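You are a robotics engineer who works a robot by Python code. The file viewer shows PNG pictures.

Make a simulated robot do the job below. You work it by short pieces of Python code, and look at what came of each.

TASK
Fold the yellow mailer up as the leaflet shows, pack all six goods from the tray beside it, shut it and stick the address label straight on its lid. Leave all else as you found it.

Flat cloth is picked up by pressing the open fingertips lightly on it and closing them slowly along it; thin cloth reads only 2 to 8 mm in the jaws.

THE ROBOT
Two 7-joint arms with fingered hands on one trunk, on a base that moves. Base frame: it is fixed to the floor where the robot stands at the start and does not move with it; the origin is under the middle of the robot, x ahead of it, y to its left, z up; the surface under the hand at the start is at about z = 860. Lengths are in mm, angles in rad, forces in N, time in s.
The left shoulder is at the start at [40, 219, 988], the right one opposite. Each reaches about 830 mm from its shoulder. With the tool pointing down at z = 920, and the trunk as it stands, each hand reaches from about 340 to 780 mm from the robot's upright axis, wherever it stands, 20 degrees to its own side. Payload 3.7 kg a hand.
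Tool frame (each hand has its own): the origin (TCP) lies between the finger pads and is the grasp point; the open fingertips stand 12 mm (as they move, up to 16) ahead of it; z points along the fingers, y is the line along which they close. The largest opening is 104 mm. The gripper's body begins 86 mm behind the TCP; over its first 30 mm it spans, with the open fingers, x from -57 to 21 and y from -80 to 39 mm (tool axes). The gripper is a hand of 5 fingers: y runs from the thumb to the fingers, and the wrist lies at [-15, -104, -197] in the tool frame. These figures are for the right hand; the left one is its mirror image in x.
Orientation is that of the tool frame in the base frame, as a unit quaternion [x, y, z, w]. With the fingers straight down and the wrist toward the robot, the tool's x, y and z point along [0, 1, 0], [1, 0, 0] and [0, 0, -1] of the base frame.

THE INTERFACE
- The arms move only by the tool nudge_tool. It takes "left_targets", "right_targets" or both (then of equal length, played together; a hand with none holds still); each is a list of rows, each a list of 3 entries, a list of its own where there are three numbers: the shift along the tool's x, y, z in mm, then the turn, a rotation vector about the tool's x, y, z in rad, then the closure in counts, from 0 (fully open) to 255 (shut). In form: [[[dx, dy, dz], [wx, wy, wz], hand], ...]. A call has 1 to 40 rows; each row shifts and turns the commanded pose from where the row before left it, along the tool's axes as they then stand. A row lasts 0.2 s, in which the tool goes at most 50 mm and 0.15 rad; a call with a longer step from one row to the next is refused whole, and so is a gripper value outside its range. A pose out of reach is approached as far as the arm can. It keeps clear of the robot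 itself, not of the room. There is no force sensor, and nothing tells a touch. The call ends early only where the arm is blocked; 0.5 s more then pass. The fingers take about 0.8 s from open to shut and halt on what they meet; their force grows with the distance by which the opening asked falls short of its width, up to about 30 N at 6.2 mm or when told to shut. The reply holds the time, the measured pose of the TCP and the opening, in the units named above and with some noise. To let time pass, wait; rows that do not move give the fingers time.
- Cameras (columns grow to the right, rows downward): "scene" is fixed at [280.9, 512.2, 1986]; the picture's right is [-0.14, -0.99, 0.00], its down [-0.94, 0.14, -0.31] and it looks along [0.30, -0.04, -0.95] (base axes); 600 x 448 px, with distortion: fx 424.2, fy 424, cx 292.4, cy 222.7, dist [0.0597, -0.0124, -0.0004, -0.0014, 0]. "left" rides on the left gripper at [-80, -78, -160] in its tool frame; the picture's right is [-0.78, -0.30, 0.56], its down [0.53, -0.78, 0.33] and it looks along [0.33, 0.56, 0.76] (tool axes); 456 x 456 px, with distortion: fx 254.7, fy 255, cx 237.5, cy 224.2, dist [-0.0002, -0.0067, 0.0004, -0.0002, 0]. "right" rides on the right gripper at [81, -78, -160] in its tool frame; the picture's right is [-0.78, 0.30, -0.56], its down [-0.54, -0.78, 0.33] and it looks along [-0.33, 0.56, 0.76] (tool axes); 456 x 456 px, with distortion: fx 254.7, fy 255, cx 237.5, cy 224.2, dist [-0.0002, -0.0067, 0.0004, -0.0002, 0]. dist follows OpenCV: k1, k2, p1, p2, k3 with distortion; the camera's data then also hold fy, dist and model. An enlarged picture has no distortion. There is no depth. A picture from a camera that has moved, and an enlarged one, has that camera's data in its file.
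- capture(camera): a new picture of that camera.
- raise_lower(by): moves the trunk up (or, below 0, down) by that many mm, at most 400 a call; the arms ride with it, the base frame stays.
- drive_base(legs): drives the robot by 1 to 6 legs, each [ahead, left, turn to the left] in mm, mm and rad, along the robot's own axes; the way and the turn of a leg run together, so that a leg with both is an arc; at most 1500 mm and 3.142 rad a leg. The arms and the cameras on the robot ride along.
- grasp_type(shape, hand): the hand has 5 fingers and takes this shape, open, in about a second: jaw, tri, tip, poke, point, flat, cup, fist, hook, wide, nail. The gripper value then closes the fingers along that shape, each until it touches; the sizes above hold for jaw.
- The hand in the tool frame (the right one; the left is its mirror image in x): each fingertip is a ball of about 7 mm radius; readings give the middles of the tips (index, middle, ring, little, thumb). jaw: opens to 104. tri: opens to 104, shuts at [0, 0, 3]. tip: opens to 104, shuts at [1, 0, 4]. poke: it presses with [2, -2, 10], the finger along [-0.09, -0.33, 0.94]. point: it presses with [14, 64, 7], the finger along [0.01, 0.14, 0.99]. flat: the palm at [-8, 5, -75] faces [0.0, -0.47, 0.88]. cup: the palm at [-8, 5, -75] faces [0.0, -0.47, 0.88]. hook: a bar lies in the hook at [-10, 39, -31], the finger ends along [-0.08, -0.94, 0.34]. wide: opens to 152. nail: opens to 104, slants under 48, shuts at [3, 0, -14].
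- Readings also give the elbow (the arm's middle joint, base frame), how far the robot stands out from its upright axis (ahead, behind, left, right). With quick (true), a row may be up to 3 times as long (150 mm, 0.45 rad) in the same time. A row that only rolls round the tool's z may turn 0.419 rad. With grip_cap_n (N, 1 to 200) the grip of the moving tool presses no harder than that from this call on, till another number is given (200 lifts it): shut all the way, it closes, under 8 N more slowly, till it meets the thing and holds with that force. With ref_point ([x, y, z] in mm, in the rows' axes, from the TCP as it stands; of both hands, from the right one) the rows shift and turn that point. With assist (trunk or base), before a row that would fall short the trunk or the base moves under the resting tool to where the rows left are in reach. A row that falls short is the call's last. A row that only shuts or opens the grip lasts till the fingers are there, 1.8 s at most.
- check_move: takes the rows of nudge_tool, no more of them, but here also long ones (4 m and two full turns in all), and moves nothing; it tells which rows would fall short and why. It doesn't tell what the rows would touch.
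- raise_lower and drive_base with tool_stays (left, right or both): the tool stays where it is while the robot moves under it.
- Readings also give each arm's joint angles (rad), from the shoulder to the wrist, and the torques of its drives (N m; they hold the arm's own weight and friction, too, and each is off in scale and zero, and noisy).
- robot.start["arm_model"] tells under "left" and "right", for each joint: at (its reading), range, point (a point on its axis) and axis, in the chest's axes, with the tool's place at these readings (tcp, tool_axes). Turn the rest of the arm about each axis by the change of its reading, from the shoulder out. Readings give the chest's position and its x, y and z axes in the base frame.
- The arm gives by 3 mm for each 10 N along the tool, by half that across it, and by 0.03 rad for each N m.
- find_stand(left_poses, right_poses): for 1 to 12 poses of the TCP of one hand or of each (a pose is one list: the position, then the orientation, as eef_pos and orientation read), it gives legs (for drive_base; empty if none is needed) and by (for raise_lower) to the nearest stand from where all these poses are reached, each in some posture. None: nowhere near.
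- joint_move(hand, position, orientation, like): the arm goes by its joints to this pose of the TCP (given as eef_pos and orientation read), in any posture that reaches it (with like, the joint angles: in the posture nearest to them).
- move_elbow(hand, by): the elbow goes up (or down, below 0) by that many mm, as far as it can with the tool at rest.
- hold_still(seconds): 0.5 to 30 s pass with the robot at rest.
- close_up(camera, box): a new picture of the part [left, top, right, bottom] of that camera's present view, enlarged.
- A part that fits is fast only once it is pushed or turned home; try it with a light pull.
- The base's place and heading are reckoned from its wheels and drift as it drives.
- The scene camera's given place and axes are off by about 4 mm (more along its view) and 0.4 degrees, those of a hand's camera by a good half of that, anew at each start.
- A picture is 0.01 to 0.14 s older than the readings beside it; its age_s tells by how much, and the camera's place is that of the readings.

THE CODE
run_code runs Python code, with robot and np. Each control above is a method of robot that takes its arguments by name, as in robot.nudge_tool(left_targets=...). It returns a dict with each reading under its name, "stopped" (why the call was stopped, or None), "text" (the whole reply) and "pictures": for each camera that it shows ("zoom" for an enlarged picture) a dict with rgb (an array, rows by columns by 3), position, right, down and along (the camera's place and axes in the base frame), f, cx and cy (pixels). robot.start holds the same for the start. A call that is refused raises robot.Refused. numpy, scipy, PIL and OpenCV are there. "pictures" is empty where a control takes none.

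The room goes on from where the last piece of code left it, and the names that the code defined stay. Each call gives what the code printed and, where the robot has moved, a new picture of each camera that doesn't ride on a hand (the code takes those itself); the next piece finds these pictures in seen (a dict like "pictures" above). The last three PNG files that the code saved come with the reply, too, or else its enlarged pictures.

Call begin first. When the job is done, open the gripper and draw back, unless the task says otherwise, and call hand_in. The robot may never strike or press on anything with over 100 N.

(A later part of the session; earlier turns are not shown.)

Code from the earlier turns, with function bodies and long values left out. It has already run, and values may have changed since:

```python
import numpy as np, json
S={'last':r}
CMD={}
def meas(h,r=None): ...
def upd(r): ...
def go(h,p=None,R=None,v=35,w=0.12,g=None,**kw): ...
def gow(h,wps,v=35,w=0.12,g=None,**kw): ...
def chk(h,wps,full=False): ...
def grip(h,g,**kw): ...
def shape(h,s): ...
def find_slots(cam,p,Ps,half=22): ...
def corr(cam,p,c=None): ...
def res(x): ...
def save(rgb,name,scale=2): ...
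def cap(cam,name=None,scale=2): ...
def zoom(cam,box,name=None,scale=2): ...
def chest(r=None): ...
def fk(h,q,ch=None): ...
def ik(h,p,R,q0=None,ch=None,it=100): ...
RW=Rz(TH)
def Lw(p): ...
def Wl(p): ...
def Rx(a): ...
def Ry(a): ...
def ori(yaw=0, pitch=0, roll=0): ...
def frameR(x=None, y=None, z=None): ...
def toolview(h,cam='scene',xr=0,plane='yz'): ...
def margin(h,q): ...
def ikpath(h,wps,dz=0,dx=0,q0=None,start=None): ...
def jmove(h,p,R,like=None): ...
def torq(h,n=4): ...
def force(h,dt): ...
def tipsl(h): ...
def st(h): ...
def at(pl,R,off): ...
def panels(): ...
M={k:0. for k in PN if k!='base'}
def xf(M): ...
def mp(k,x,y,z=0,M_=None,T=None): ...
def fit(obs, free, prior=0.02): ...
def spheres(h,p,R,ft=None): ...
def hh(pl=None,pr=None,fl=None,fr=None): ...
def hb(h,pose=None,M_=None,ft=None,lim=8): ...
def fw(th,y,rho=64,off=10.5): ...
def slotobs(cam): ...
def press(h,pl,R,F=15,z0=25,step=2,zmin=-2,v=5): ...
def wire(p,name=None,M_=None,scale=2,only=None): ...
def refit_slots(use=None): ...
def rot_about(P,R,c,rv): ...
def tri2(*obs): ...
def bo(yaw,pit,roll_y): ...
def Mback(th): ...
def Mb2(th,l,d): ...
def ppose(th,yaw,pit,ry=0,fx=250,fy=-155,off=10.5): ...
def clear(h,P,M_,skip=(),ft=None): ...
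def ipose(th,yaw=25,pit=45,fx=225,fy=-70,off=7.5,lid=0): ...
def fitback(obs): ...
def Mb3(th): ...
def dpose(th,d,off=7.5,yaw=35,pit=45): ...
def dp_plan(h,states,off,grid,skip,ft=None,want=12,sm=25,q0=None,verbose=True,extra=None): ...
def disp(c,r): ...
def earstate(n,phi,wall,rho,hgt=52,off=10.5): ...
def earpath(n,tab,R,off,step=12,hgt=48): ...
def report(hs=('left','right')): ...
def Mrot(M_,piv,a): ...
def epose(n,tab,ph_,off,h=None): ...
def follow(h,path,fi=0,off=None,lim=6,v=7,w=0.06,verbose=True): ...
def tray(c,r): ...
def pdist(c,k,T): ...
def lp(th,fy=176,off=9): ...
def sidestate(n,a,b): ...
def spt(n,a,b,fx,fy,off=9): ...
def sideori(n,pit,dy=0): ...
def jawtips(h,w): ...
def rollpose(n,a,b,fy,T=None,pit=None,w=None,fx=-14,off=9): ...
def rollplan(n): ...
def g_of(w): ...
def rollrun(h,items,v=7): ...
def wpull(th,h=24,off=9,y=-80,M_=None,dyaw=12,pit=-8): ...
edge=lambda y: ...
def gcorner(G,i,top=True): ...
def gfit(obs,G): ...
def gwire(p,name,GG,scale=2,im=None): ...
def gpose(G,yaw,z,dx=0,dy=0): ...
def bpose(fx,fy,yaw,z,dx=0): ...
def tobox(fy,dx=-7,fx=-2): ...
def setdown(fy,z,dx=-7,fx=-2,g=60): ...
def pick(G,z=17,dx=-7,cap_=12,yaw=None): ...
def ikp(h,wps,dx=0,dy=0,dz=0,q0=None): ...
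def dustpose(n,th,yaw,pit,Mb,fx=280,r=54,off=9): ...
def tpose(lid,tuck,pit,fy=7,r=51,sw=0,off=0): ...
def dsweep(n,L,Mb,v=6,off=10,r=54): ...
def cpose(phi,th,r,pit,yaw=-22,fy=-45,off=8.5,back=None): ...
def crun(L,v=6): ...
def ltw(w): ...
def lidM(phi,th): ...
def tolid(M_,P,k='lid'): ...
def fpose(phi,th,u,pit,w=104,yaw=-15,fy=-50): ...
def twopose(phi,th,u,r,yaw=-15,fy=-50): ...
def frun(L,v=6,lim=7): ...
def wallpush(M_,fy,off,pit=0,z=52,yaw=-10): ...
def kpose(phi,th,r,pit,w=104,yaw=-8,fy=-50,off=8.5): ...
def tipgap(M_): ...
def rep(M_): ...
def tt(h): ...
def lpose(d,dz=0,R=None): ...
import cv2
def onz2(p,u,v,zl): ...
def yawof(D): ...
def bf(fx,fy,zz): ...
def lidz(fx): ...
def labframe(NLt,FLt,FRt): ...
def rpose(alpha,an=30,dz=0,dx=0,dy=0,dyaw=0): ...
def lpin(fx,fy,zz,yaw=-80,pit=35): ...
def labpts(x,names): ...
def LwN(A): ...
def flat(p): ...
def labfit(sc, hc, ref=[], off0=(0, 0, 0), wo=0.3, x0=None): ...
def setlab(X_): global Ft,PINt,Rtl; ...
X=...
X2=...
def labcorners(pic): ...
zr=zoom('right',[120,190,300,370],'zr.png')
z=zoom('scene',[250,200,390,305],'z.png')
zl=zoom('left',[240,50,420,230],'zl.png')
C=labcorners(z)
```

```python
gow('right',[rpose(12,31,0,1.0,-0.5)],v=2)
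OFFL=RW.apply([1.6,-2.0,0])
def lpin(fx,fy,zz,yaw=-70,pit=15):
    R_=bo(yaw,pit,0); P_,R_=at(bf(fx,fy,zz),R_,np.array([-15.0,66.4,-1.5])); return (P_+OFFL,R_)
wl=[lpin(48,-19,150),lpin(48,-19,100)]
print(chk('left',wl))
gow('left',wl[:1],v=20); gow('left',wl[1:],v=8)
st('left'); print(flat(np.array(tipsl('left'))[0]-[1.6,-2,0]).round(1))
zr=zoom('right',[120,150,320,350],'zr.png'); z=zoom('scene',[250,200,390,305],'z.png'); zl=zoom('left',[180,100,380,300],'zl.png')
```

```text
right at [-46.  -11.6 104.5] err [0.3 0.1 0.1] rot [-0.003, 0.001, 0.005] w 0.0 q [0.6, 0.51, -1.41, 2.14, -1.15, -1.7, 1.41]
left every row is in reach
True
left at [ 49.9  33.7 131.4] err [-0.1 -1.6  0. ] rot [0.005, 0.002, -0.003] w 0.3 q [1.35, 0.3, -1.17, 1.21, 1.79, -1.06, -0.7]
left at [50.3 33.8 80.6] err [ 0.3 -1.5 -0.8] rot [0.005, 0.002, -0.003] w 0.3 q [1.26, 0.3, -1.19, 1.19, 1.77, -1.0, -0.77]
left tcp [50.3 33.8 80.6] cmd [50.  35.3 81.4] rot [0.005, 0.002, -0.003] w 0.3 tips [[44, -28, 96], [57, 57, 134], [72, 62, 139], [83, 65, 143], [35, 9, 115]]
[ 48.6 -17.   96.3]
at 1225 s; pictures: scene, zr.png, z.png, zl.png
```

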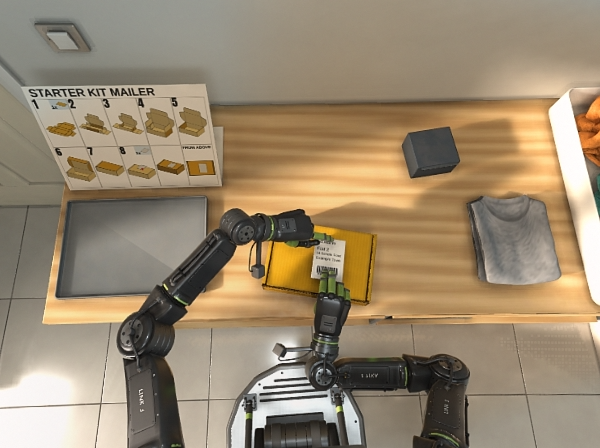

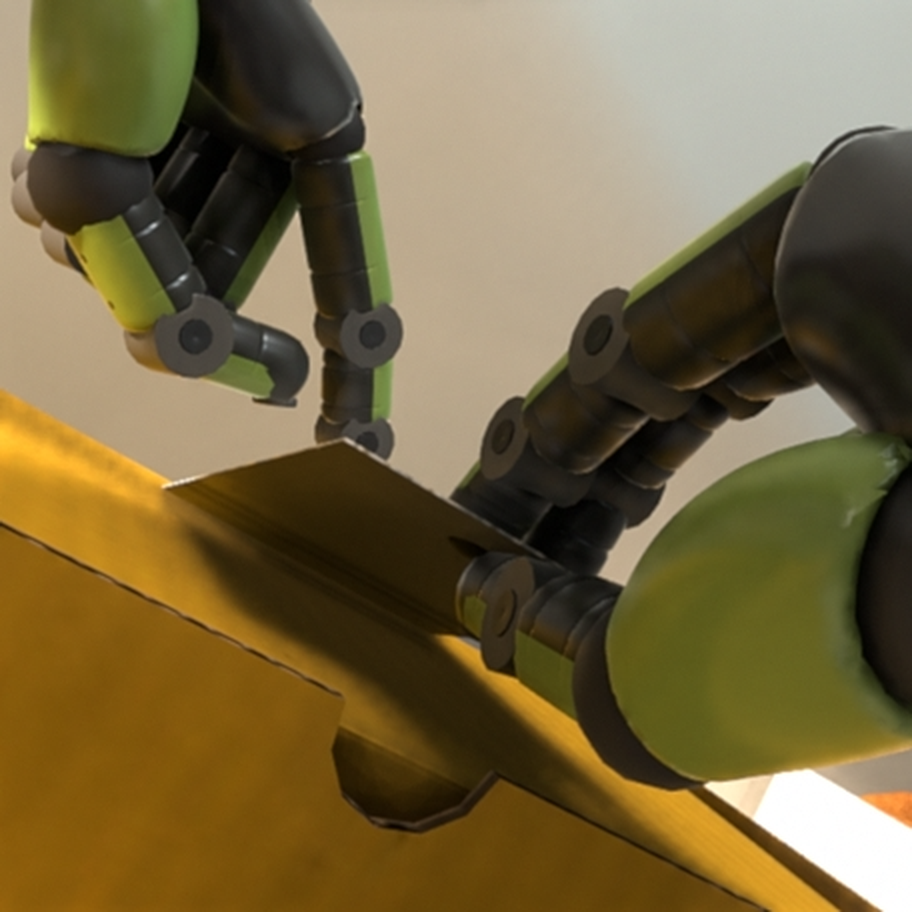

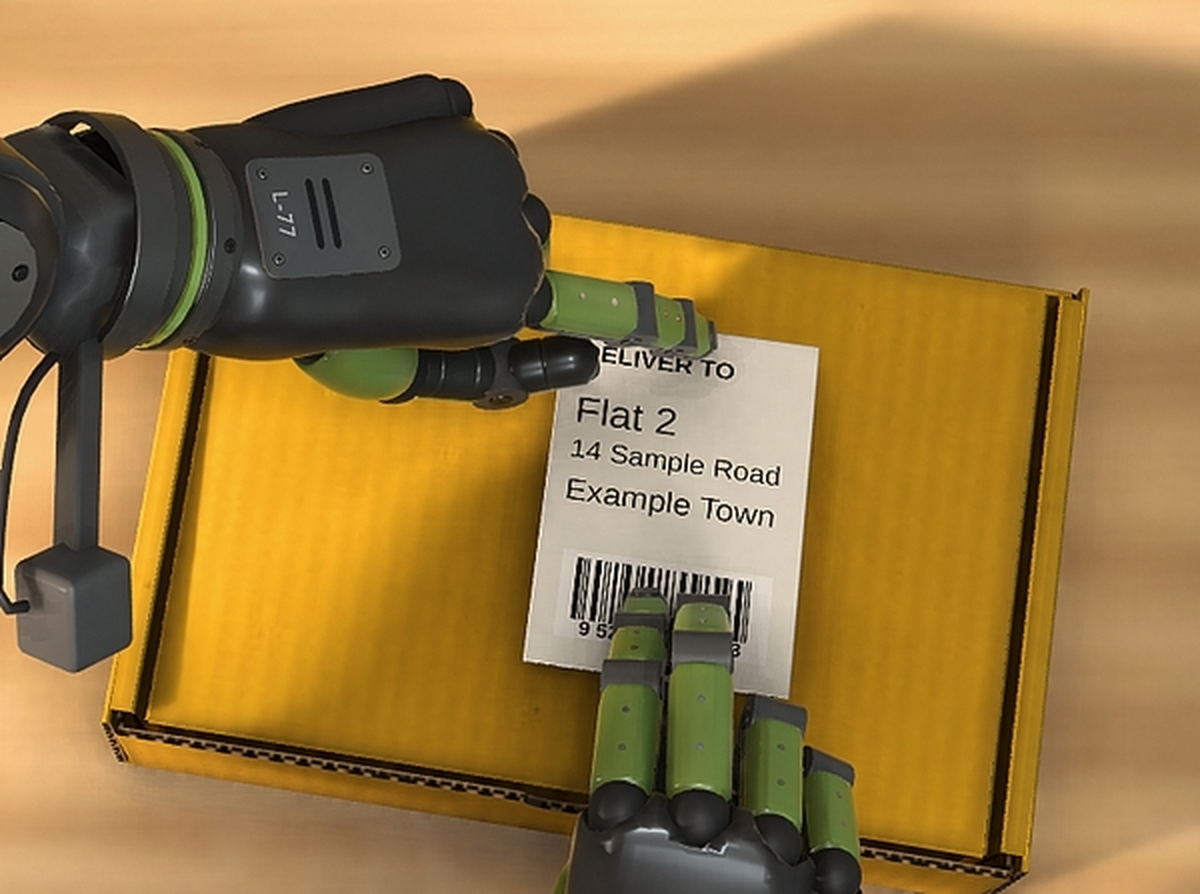

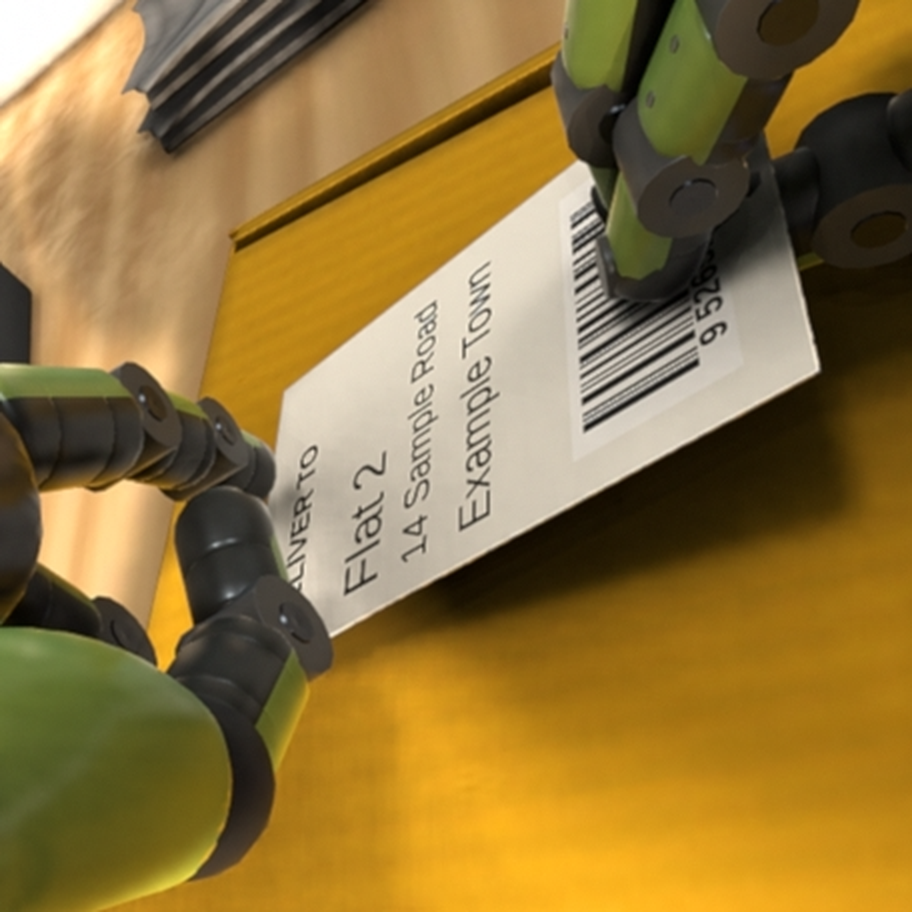

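```python
go('left',*lpin(45,-21,97),v=3)
t0=torq('left')
for zz in (94.5,93,91.5,90.5,89.5,88.5):
    go('left',*lpin(45,-21,zz),v=2)
    f=force('left',torq('left')-t0)
    print(zz,np.round(f,1),flat(np.array(tipsl('left'))[0]-[1.6,-2,0]).round(1), S['last']['left_fingertips'][0])
    ZP=zz
    if abs(f[2])>2.6: break
z=zoom('scene',[250,200,390,305],'z.png'); zl=zoom('left',[180,100,380,300],'zl.png')
```

```text
left at [46.9 33.3 78.6] err [ 0.3 -0.7  0.2] rot [0.005, 0.0, -0.0] w 0.3 q [1.25, 0.3, -1.2, 1.21, 1.76, -1.0, -0.76]
left at [47.7 33.5 74.9] err [ 1.1 -0.5 -1. ] rot [0.005, 0.002, -0.003] w 0.3 q [1.25, 0.3, -1.19, 1.2, 1.76, -1.0, -0.77]
94.5 [-0.1 -0.1  0.2] [ 46.1 -18.1  90.5] [-13.7, 62.6, 0.2]
left at [47.8 32.8 74.4] err [ 1.2 -1.2  0. ] rot [0.005, 0.002, -0.003] w 0.3 q [1.25, 0.3, -1.2, 1.2, 1.76, -0.99, -0.77]
93 [-0.1 -0.  -0.1] [ 46.5 -18.7  90. ] [-13.7, 62.6, 0.2]
left at [48.3 32.7 73.1] err [ 1.7 -1.3  0.2] rot [0.001, 0.002, -0.001] w 0.3 q [1.24, 0.3, -1.19, 1.2, 1.76, -0.99, -0.78]
91.5 [-0.2  0.3 -1. ] [ 46.2 -17.4  88.4] [-14.2, 61.3, 0.1]
left at [48.4 32.7 72.8] err [ 1.8 -1.3  0.9] rot [0.003, 0.002, 0.001] w 0.0 q [1.24, 0.3, -1.19, 1.2, 1.77, -0.99, -0.78]
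90.5 [-0.2 -0.3 -2.4] [ 46.6 -16.9  88.3] [-14.0, 61.6, 0.5]
left at [48.6 33.6 72.4] err [ 2.  -0.4  1.5] rot [0.001, 0.004, -0.001] w 0.1 q [1.24, 0.3, -1.19, 1.2, 1.77, -0.99, -0.78]
89.5 [-0.3  0.2 -3.2] [ 45.6 -16.   89. ] [-13.8, 61.3, 0.2]
at 1241 s; pictures: scene, z.png, zl.png
```

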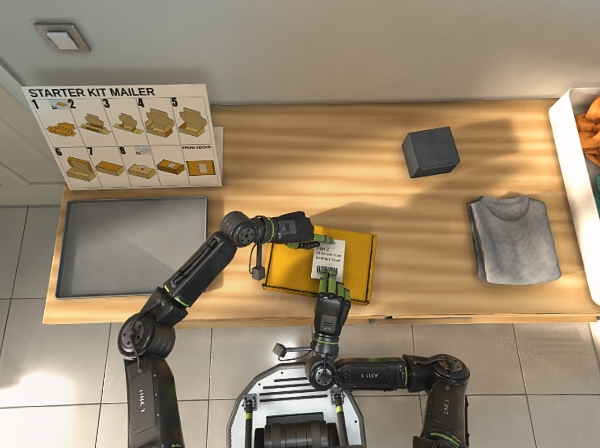

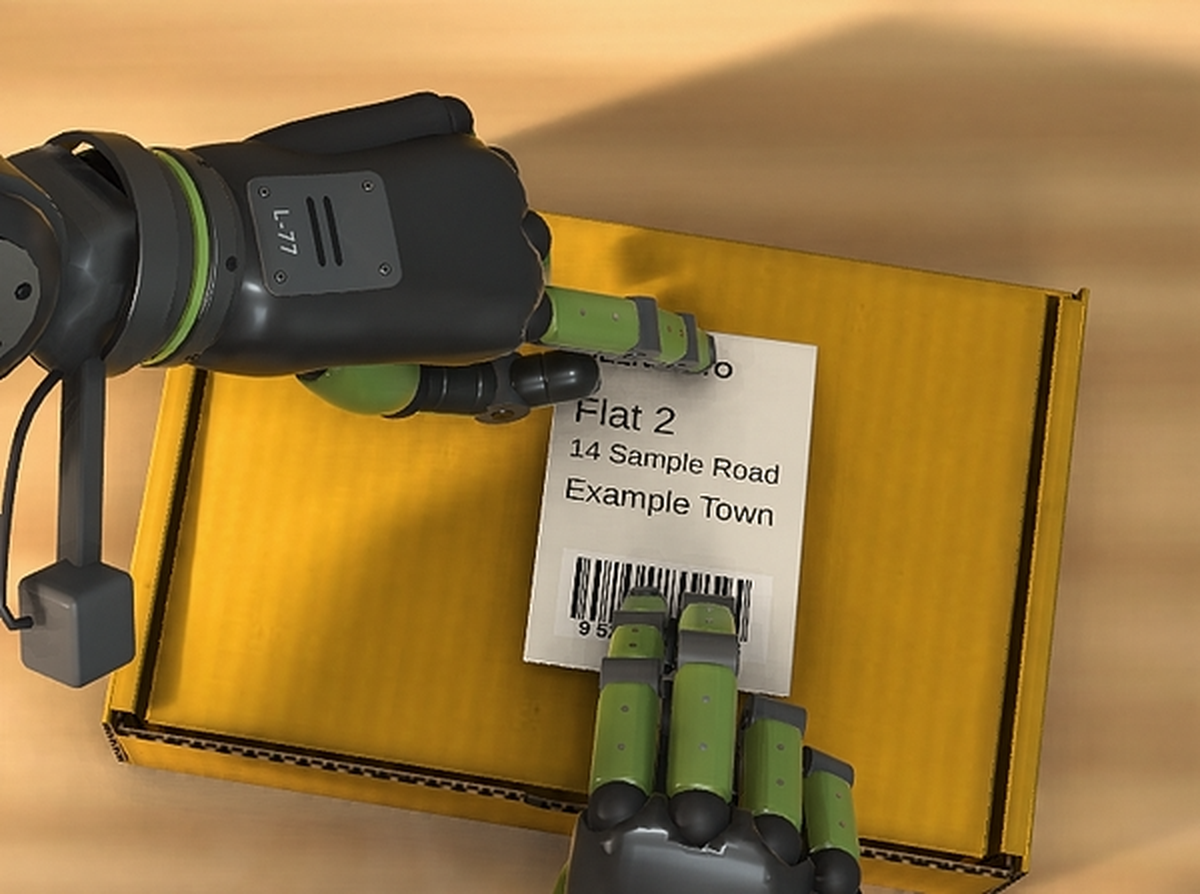

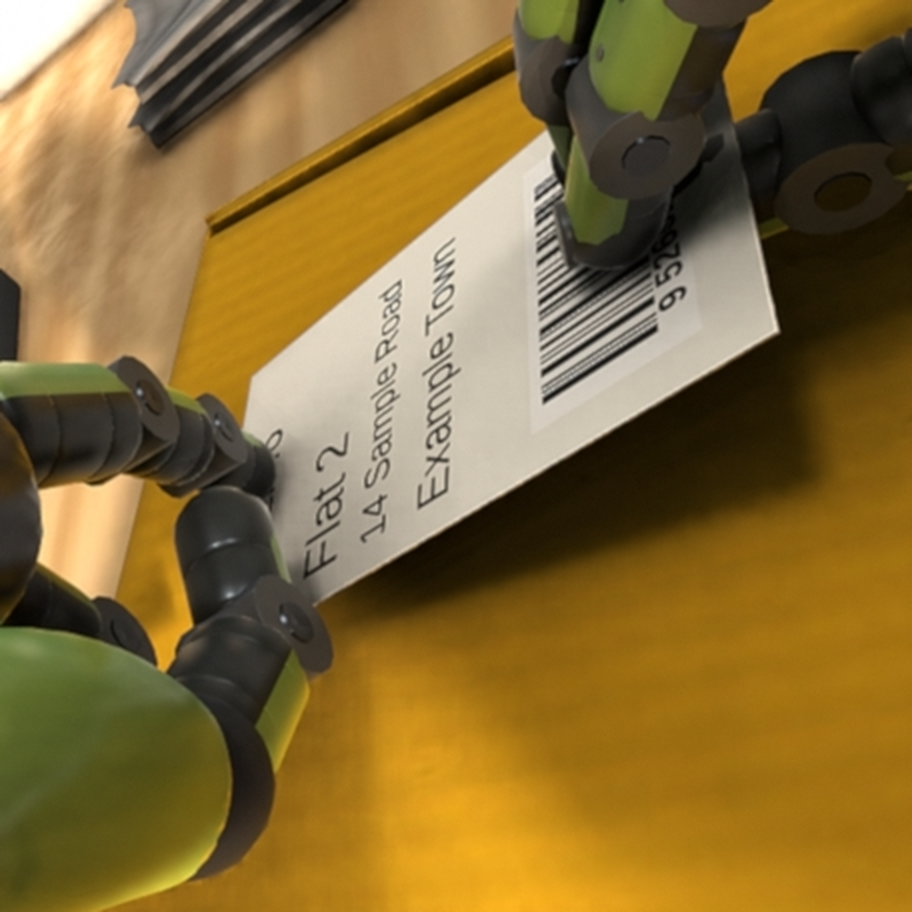

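```python
go('left',*lpin(45,-21,88.7),v=2)
grip('right',g_of(7))
upd(robot.hold_still(seconds=0.5))
st('right'); print(np.round(force('left',torq('left')-t0),1))
zr=zoom('right',[120,150,320,350],'zr.png'); z=zoom('scene',[250,200,390,305],'z.png'); zl=zoom('left',[180,100,380,300],'zl.png')
```

```text
left at [47.2 34.3 72.9] err [0.5 0.3 2.8] rot [-0.001, 0.003, -0.001] w 0.2 q [1.24, 0.3, -1.19, 1.2, 1.77, -0.99, -0.78]
right at [-46.  -11.2 104.5] err [0.2 0.5 0.1] rot [-0.003, 0.002, 0.003] w 5.5 q [0.6, 0.5, -1.41, 2.14, -1.14, -1.7, 1.4]
right tcp [-46.  -11.1 104.5] cmd [-46.2 -11.6 104.4] rot [-0.003, 0.004, 0.001] w 7.6 tips [[-38, -5, 110], [-41, -21, 110], [-112, -21, 126], [-119, -32, 128], [-48, -10, 95]]
[-0.7  0.1 -4. ]
at 1246 s; pictures: scene, zr.png, z.png, zl.png
```

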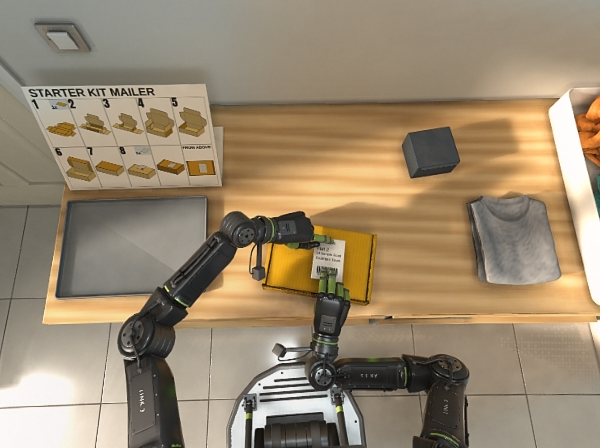

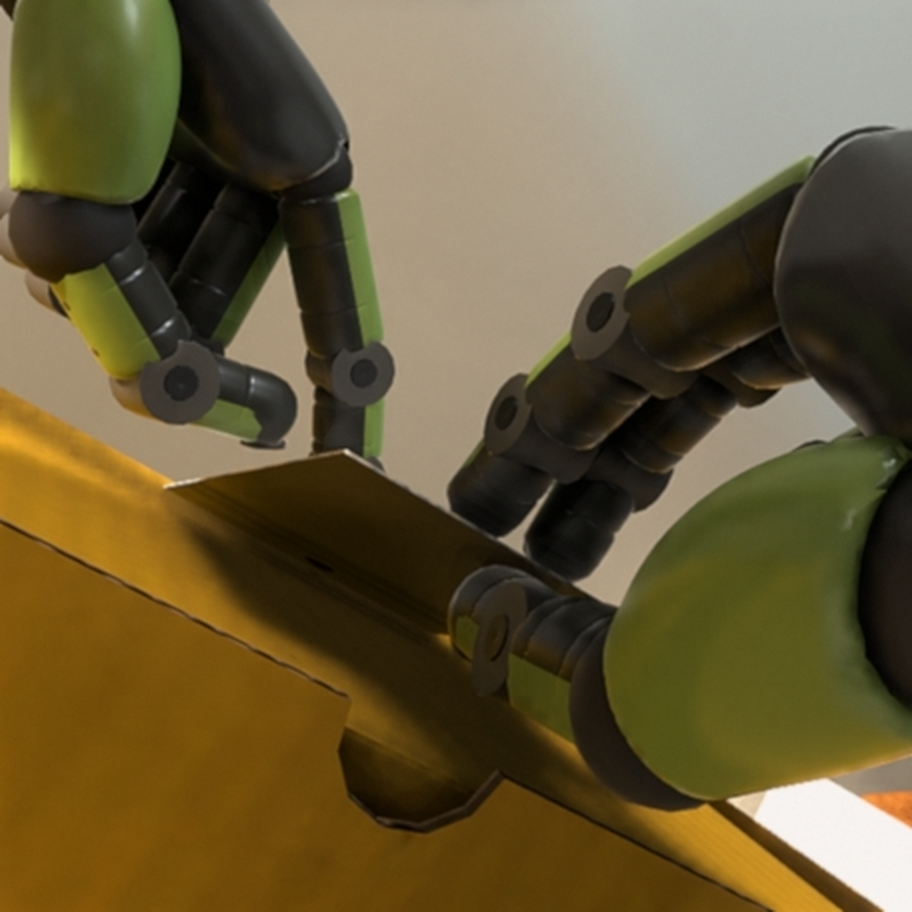

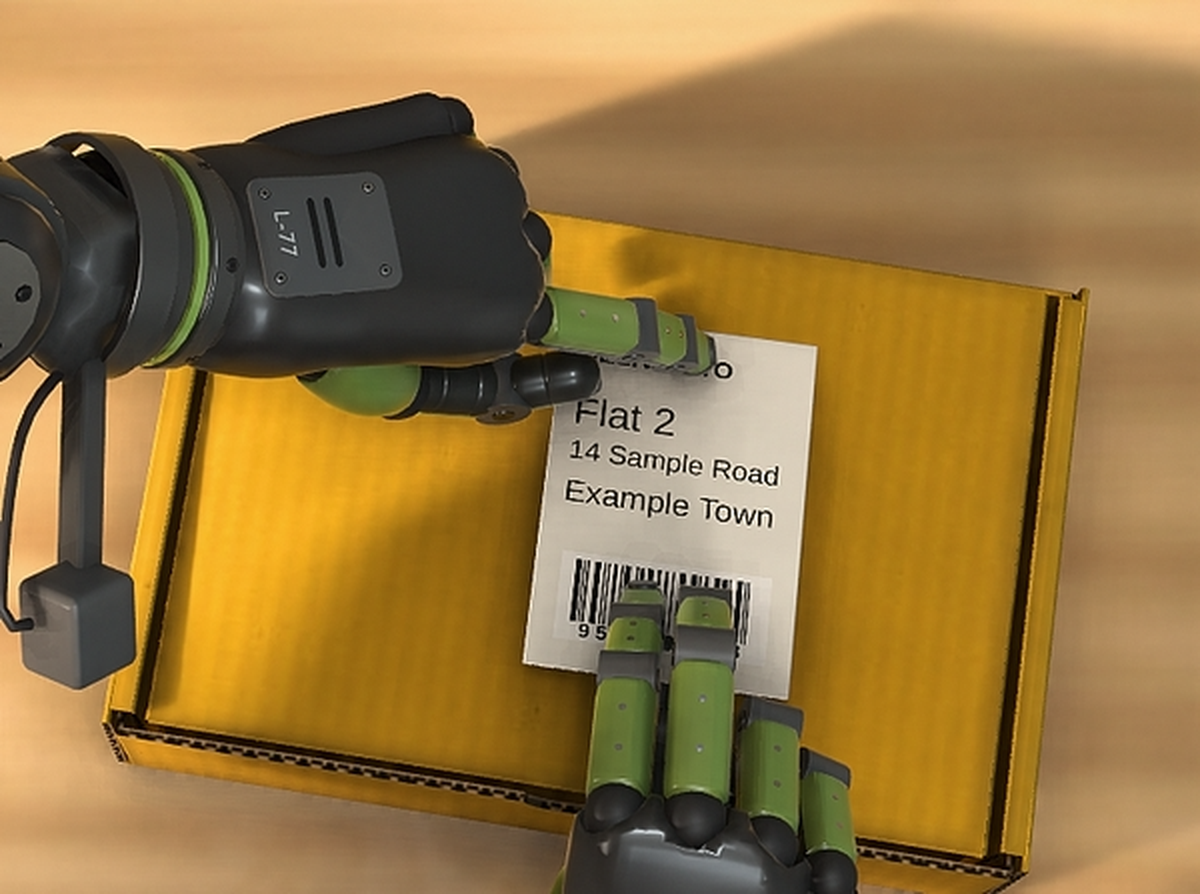

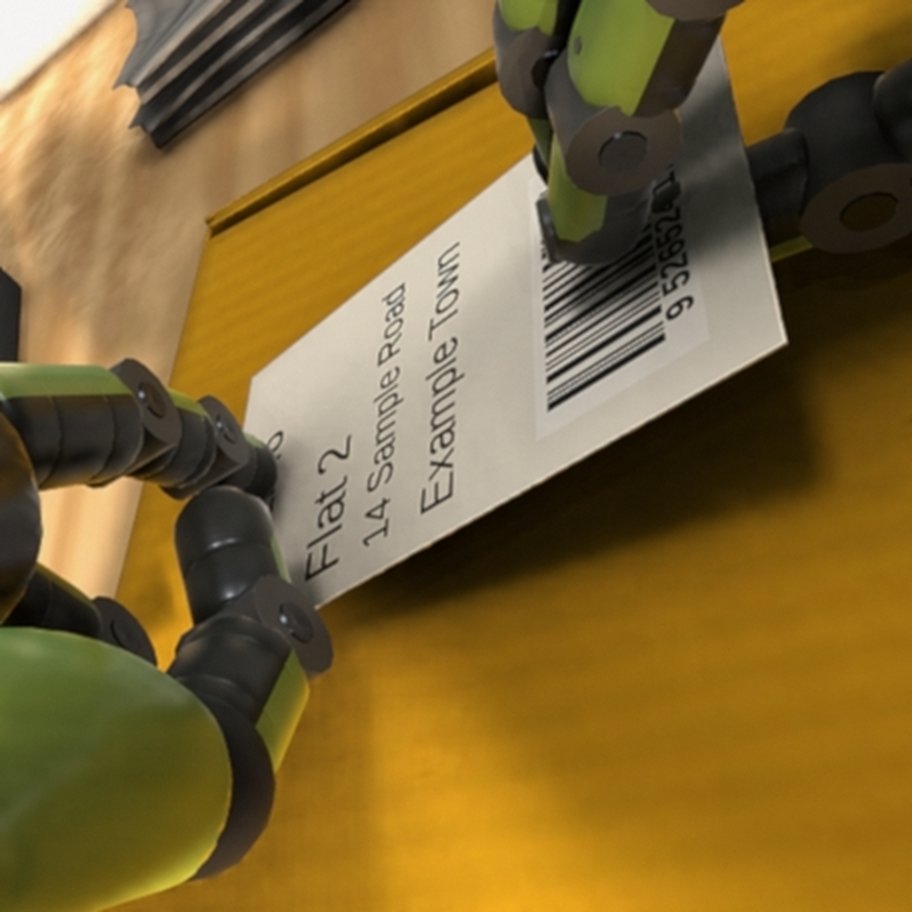

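```python
bkw=RW.apply([np.cos(np.radians(M['yaw'])),np.sin(np.radians(M['yaw'])),0])
P,R=CMD['right']
go('right',P-bkw*9+np.array([0,0,0.5]),R,v=1.5)
z0=zoom('scene',[250,200,390,305],'z0.png'); C=labcorners(z0); print(C)
go('right',P-bkw*34+np.array([0,0,1]),R,v=1.5)
print(np.round(force('left',torq('left')-t0),1))
zr=zoom('right',[120,150,320,350],'zr.png'); z=zoom('scene',[250,200,390,305],'z.png'); zl=zoom('left',[180,100,380,300],'zl.png')
C=labcorners(z); print(C)
```

```text
right at [-54.2 -11.6 105.6] err [ 0.8 -1.9  0.7] rot [-0.003, 0.0, 0.006] w 5.8 q [0.59, 0.5, -1.42, 2.16, -1.17, -1.71, 1.39]
{'FL': (np.float64(600.5), np.float64(364.5)), 'FR': (np.float64(814.5), np.float64(348.5)), 'NL': (np.float64(524.5), np.float64(664.5)), 'NR': (np.float64(784.5), np.float64(700.5))}
right at [-79.3  -4.7 105.7] err [ 0.1 -0.5  0.3] rot [-0.003, 0.001, 0.005] w 9.1 q [0.51, 0.48, -1.42, 2.2, -1.25, -1.72, 1.34]
[-0.   0.2 -0.7]
{'FL': (np.float64(600.5), np.float64(370.5)), 'FR': (np.float64(810.5), np.float64(348.5)), 'NL': (np.float64(520.5), np.float64(688.5)), 'NR': (np.float64(774.5), np.float64(720.5))}
at 1253 s; pictures: scene, zr.png, z.png, zl.png
```

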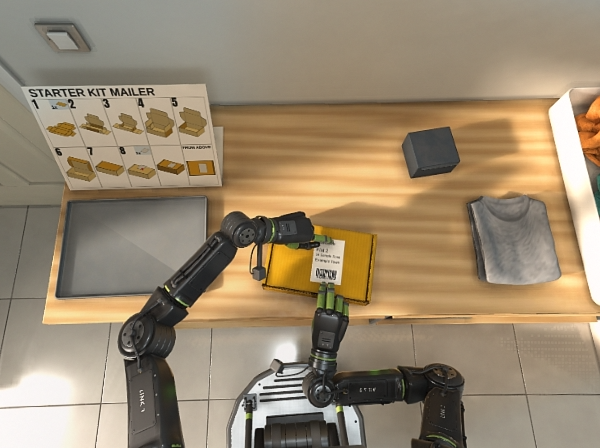

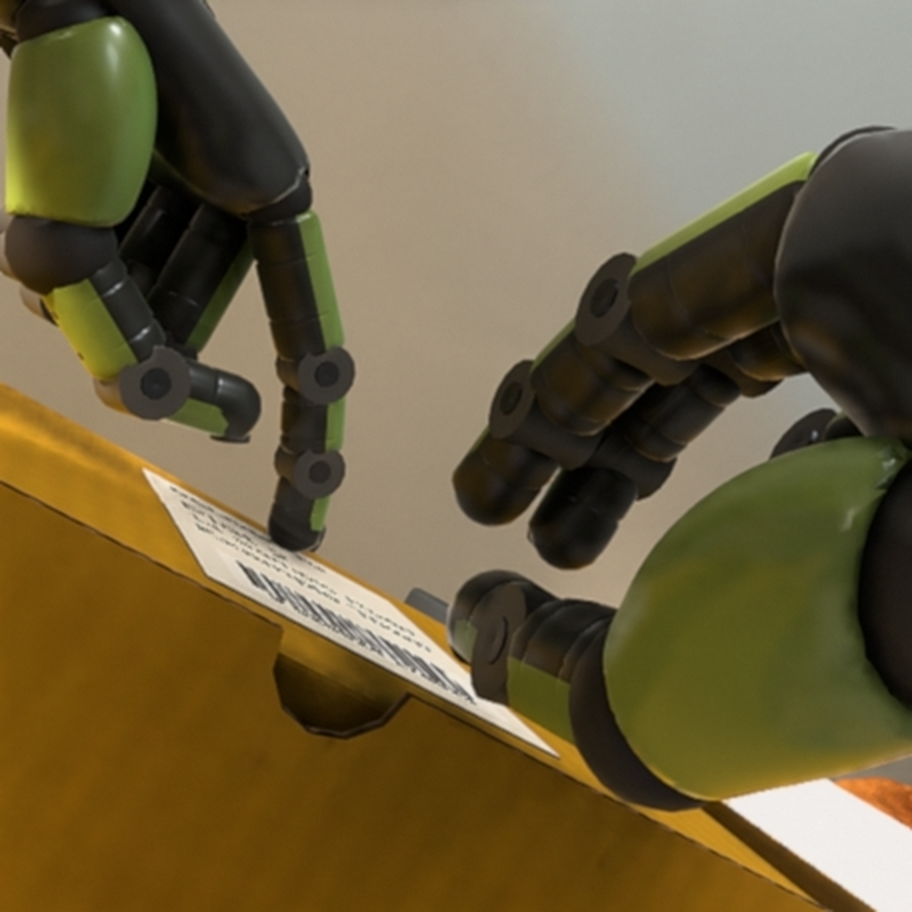

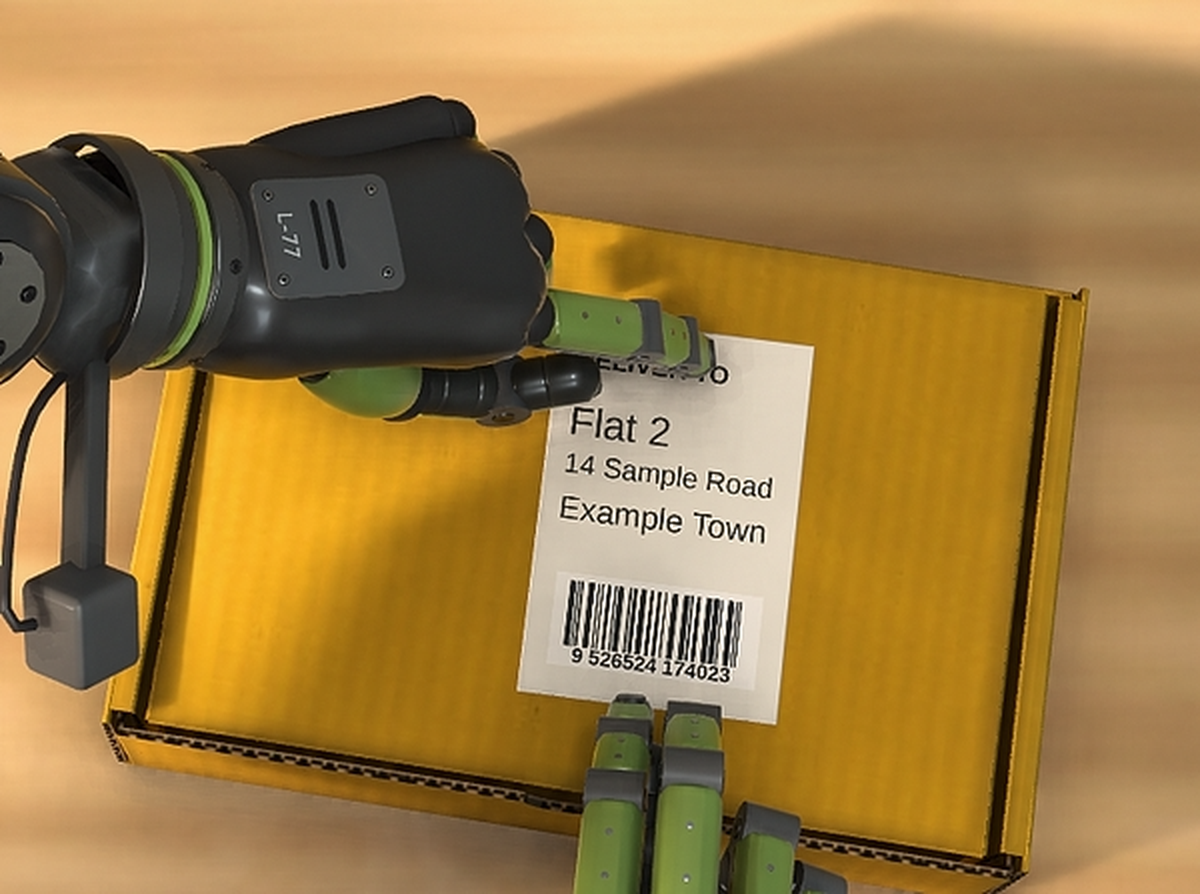

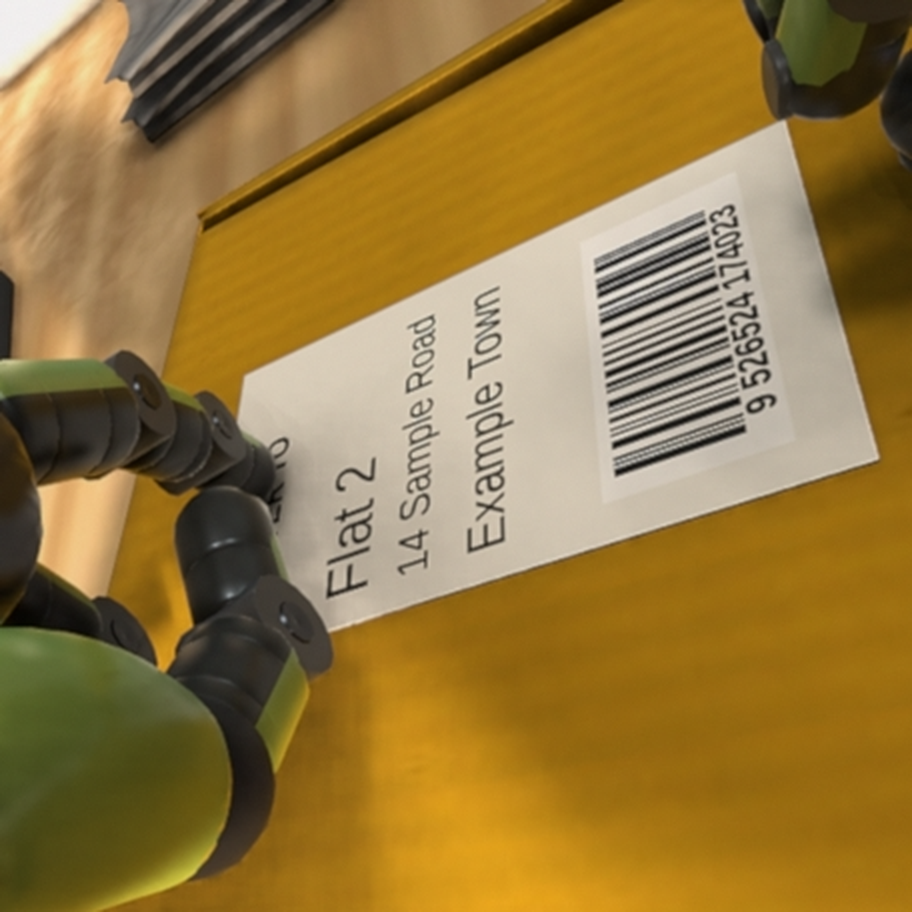

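```python
def labmeas(z,D):
    Q={n:flat(onz2(z,*D[n],80.5 if n[0]=='F' else 78.6)) for n in D}
    for n in Q: print(n,Q[n].round(1))
    ang=[]
    if 'FR' in Q and 'NR' in Q: d=Q['FR']-Q['NR']; ang.append(np.degrees(np.arctan2(d[1],d[0])))
    if 'FL' in Q and 'NL' in Q: d=Q['FL']-Q['NL']; ang.append(np.degrees(np.arctan2(d[1],d[0])))
    if 'NL' in Q and 'NR' in Q: d=Q['NL']-Q['NR']; ang.append(np.degrees(np.arctan2(-d[0],d[1])))
    if 'FL' in Q and 'FR' in Q: d=Q['FL']-Q['FR']; ang.append(np.degrees(np.arctan2(-d[0],d[1])))
    print('angles',np.round(ang,2),'centre',((Q['FR']+Q['NL'])/2).round(1))
labmeas(z,{'FR':(813.5,346),'NL':(517,690),'NR':(777,724)})
```

```text
FR [ 57.1 -55.1  80.5]
NL [-59.3  17.7  78.6]
NR [-57.2 -58.5  78.6]
angles [1.7 1.6] centre [ -1.1 -18.7  79.6]
at 1253 s; pictures: none, as the robot has not moved
```

```python
P,R=CMD['right']
OFFR=RW.apply([0.6,-0.7,0])
def rpin(fx,fy,zz,yaw=75,pit=15):
    R_=bo(yaw,pit,0); P_,R_=at(bf(fx,fy,zz),R_,np.array([14.0,62.5,0.0])); return (P_+OFFR,R_)
wr=[(P+np.array([0,0,60]),R),(Lw([-50,-150,190]),bo(30,40,0)),rpin(-48,-110,180)]
print(chk('right',wr+[rpin(-48,-19,140),rpin(-48,-19,85)]))
print(ikp('right',wr+[rpin(-48,-19,140),rpin(-48,-19,85)]))
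gow('right',wr,v=20)
shape('right','point')
gow('right',[rpin(-48,-19,135)],v=15); gow('right',[rpin(-48,-19,94)],v=8)
print(flat(np.array(tipsl('right'))[0]-[0.6,-1.7,0]).round(1), S['last']['right_fingertips'][0])
z=zoom('scene',[250,200,390,305],'z.png'); zl=zoom('left',[180,100,380,300],'zl.png')
```

```text
right right hand would fall short: row 2, 3, 4, 5 (row 2: joint 4 at its end (1 is at the shoulder); short by 112.0 mm and 0.524 rad; another posture of the arm reaches the last pose; with assist the robot looks for a place from which the rows are in reach)
False
[([0.59, 0.43, -1.35, 2.33, -1.17, -1.75, 1.14], np.float64(0.0)), ([0.93, 1.53, -1.04, 2.46, 0.21, -0.65, 1.35], np.float64(0.001)), ([1.05, 1.39, -0.9, 2.01, 2.03, -0.96, -0.61], np.float64(0.0)), ([1.07, 1.14, -1.01, 2.06, 1.68, -0.87, -0.31], np.float64(0.0)), ([0.95, 1.13, -1.06, 2.03, 1.62, -0.76, -0.38], np.float64(0.0))]
!!STOPPED None
right hand out of reach, approached as far as the arm can: row 6 (row 6: joint 4 at its end (1 is at the shoulder); short by 18.0 mm and 0.087 rad)
right joints allow a turn about the tool's z of: [1.396, 0.0]
right at [-71.8 -44.  169.9] err [ 15.2 112.3   6.1] rot [0.379, -0.726, -1.115] w 9.1 q [0.54, 0.65, -1.15, 2.52, -0.86, -1.58, 1.15]
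right point [[13.6, 65.8, -1.8], [-9.3, -8.8, -52.2], [-25.0, -9.9, -56.8], [-38.7, -10.8, -61.3], [18.2, 32.6, -27.4]] None
!!STOPPED None
right hand out of reach, approached as far as the arm can: row 1 (row 1: joint 4 at its end (1 is at the shoulder); short by 4.0 mm and 0.105 rad)
right joints allow a turn about the tool's z of: [1.396, 0.0]
right at [-70.6 -43.  170.1] err [-3.6 24.5 51.3] rot [0.381, -0.722, -1.111] w 0.0 q [0.54, 0.66, -1.15, 2.51, -0.86, -1.57, 1.15]
!!STOPPED None
right hand out of reach, approached as far as the arm can: row 1 (row 1: joint 4 at its end (1 is at the shoulder); short by 7.0 mm and 0.105 rad)
right joints allow a turn about the tool's z of: [1.396, 0.0]
right at [-69.7 -43.  168.4] err [-2.7 24.5 90.6] rot [0.371, -0.715, -1.101] w 0.0 q [0.54, 0.67, -1.14, 2.52, -0.83, -1.56, 1.15]
[-28.5 -37.2 221.2] [14.0, 62.1, 0.0]
at 1258 s; pictures: scene, z.png, zl.png
```

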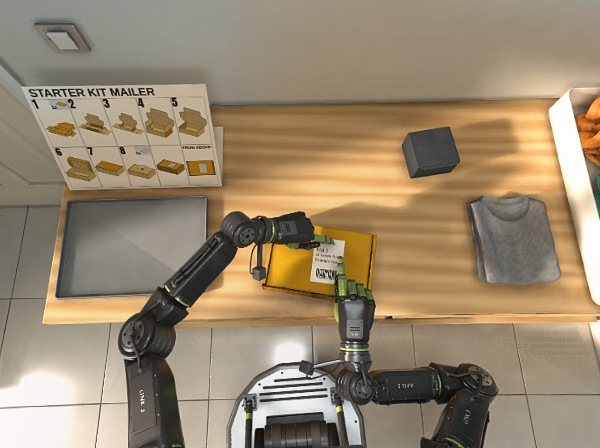

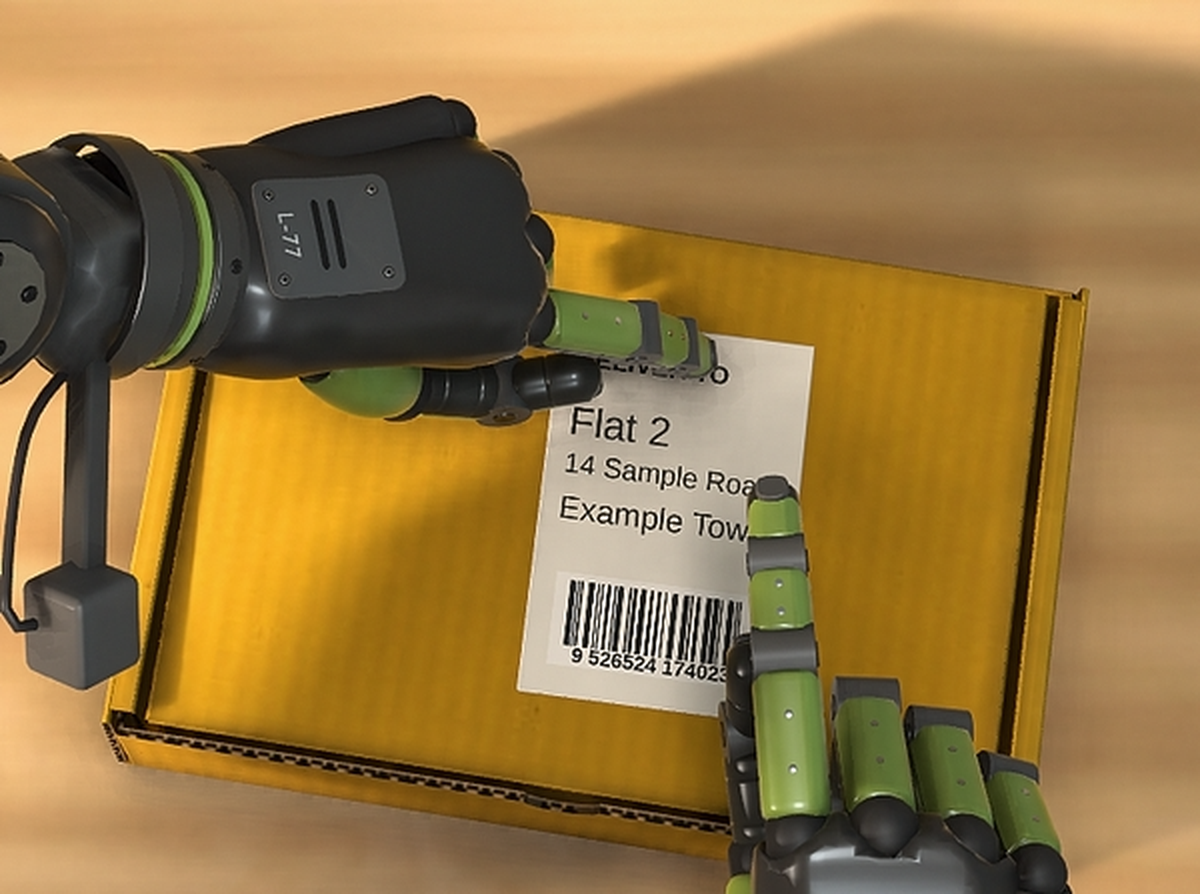

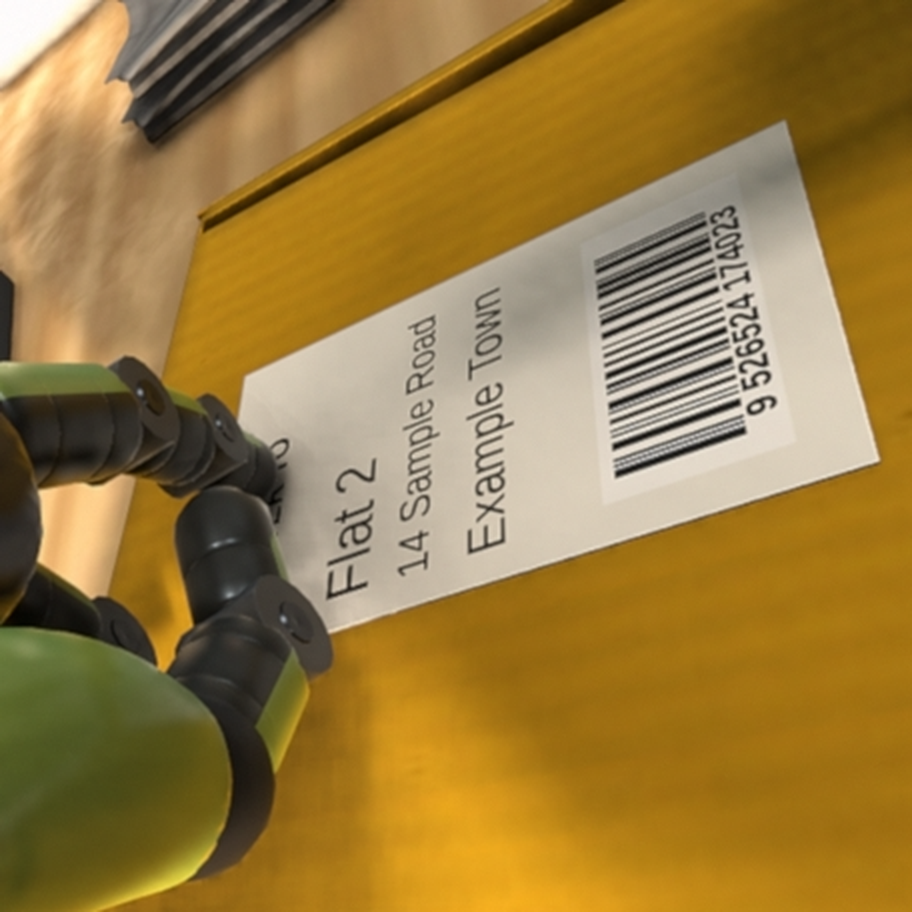

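```python
CMD['right']=meas('right')
P,R=CMD['right']
wr=[(Lw([10,-110,175]),bo(5,58,0)),(Lw([50,-180,180]),bo(35,45,0)),rpin(-20,-130,185,65,25),rpin(-48,-19,140)]
for w in wr: print(Wl(w[0]).round(0), Wl(w[0]+w[1].apply([-15,-104,-197])).round(0), Wl(w[0]+w[1].apply([81,-78,-160])).round(0))
print(ikp('right',wr))
ok=chk('right',wr+[rpin(-48,-19,85)])
if ok:
    gow('right',wr,v=20)
    gow('right',[rpin(-48,-19,95)],v=8)
    print(flat(np.array(tipsl('right'))[0]-[0.6,-1.7,0]).round(1), S['last']['right_fingertips'][0])
z=zoom('scene',[250,200,390,305],'z.png'); zl=zoom('left',[180,100,380,300],'zl.png')
```

```text
[  10. -110.  175.] [-212.  -95.  191.] [-155.   -6.  194.]
[  50. -180.  180.] [-141. -275.  246.] [-136. -169.  238.]
[ -72. -175.  159.] [-168. -325.  293.] [-221. -235.  271.]
[-67. -68. 124.] [-124. -209.  287.] [-193. -133.  258.]
[([0.63, 0.84, -0.96, 2.34, -0.58, -1.35, 1.32], np.float64(0.0)), ([0.93, 1.34, -1.03, 2.03, 0.28, -0.29, 1.15], np.float64(0.0)), ([1.56, 1.54, -1.58, 2.05, 2.21, -0.61, -0.76], np.float64(0.0)), ([1.59, 1.19, -1.63, 2.06, 1.83, -0.65, -0.36], np.float64(0.0))]
right every row is in reach
right at [-65.3 -64.8 127.7] err [1.7 2.7 3.9] rot [-0.005, -0.009, 0.009] w 0.0 q [1.48, 1.19, -1.56, 2.06, 1.79, -0.65, -0.37]
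right at [-68.1 -66.3  80. ] err [-1.1  1.2  1.2] rot [-0.006, -0.005, 0.007] w 0.0 q [1.4, 1.18, -1.58, 2.05, 1.74, -0.58, -0.41]
[-50.2 -17.3  95.8] [14.0, 62.1, 0.0]
at 1266 s; pictures: scene, z.png, zl.png
```

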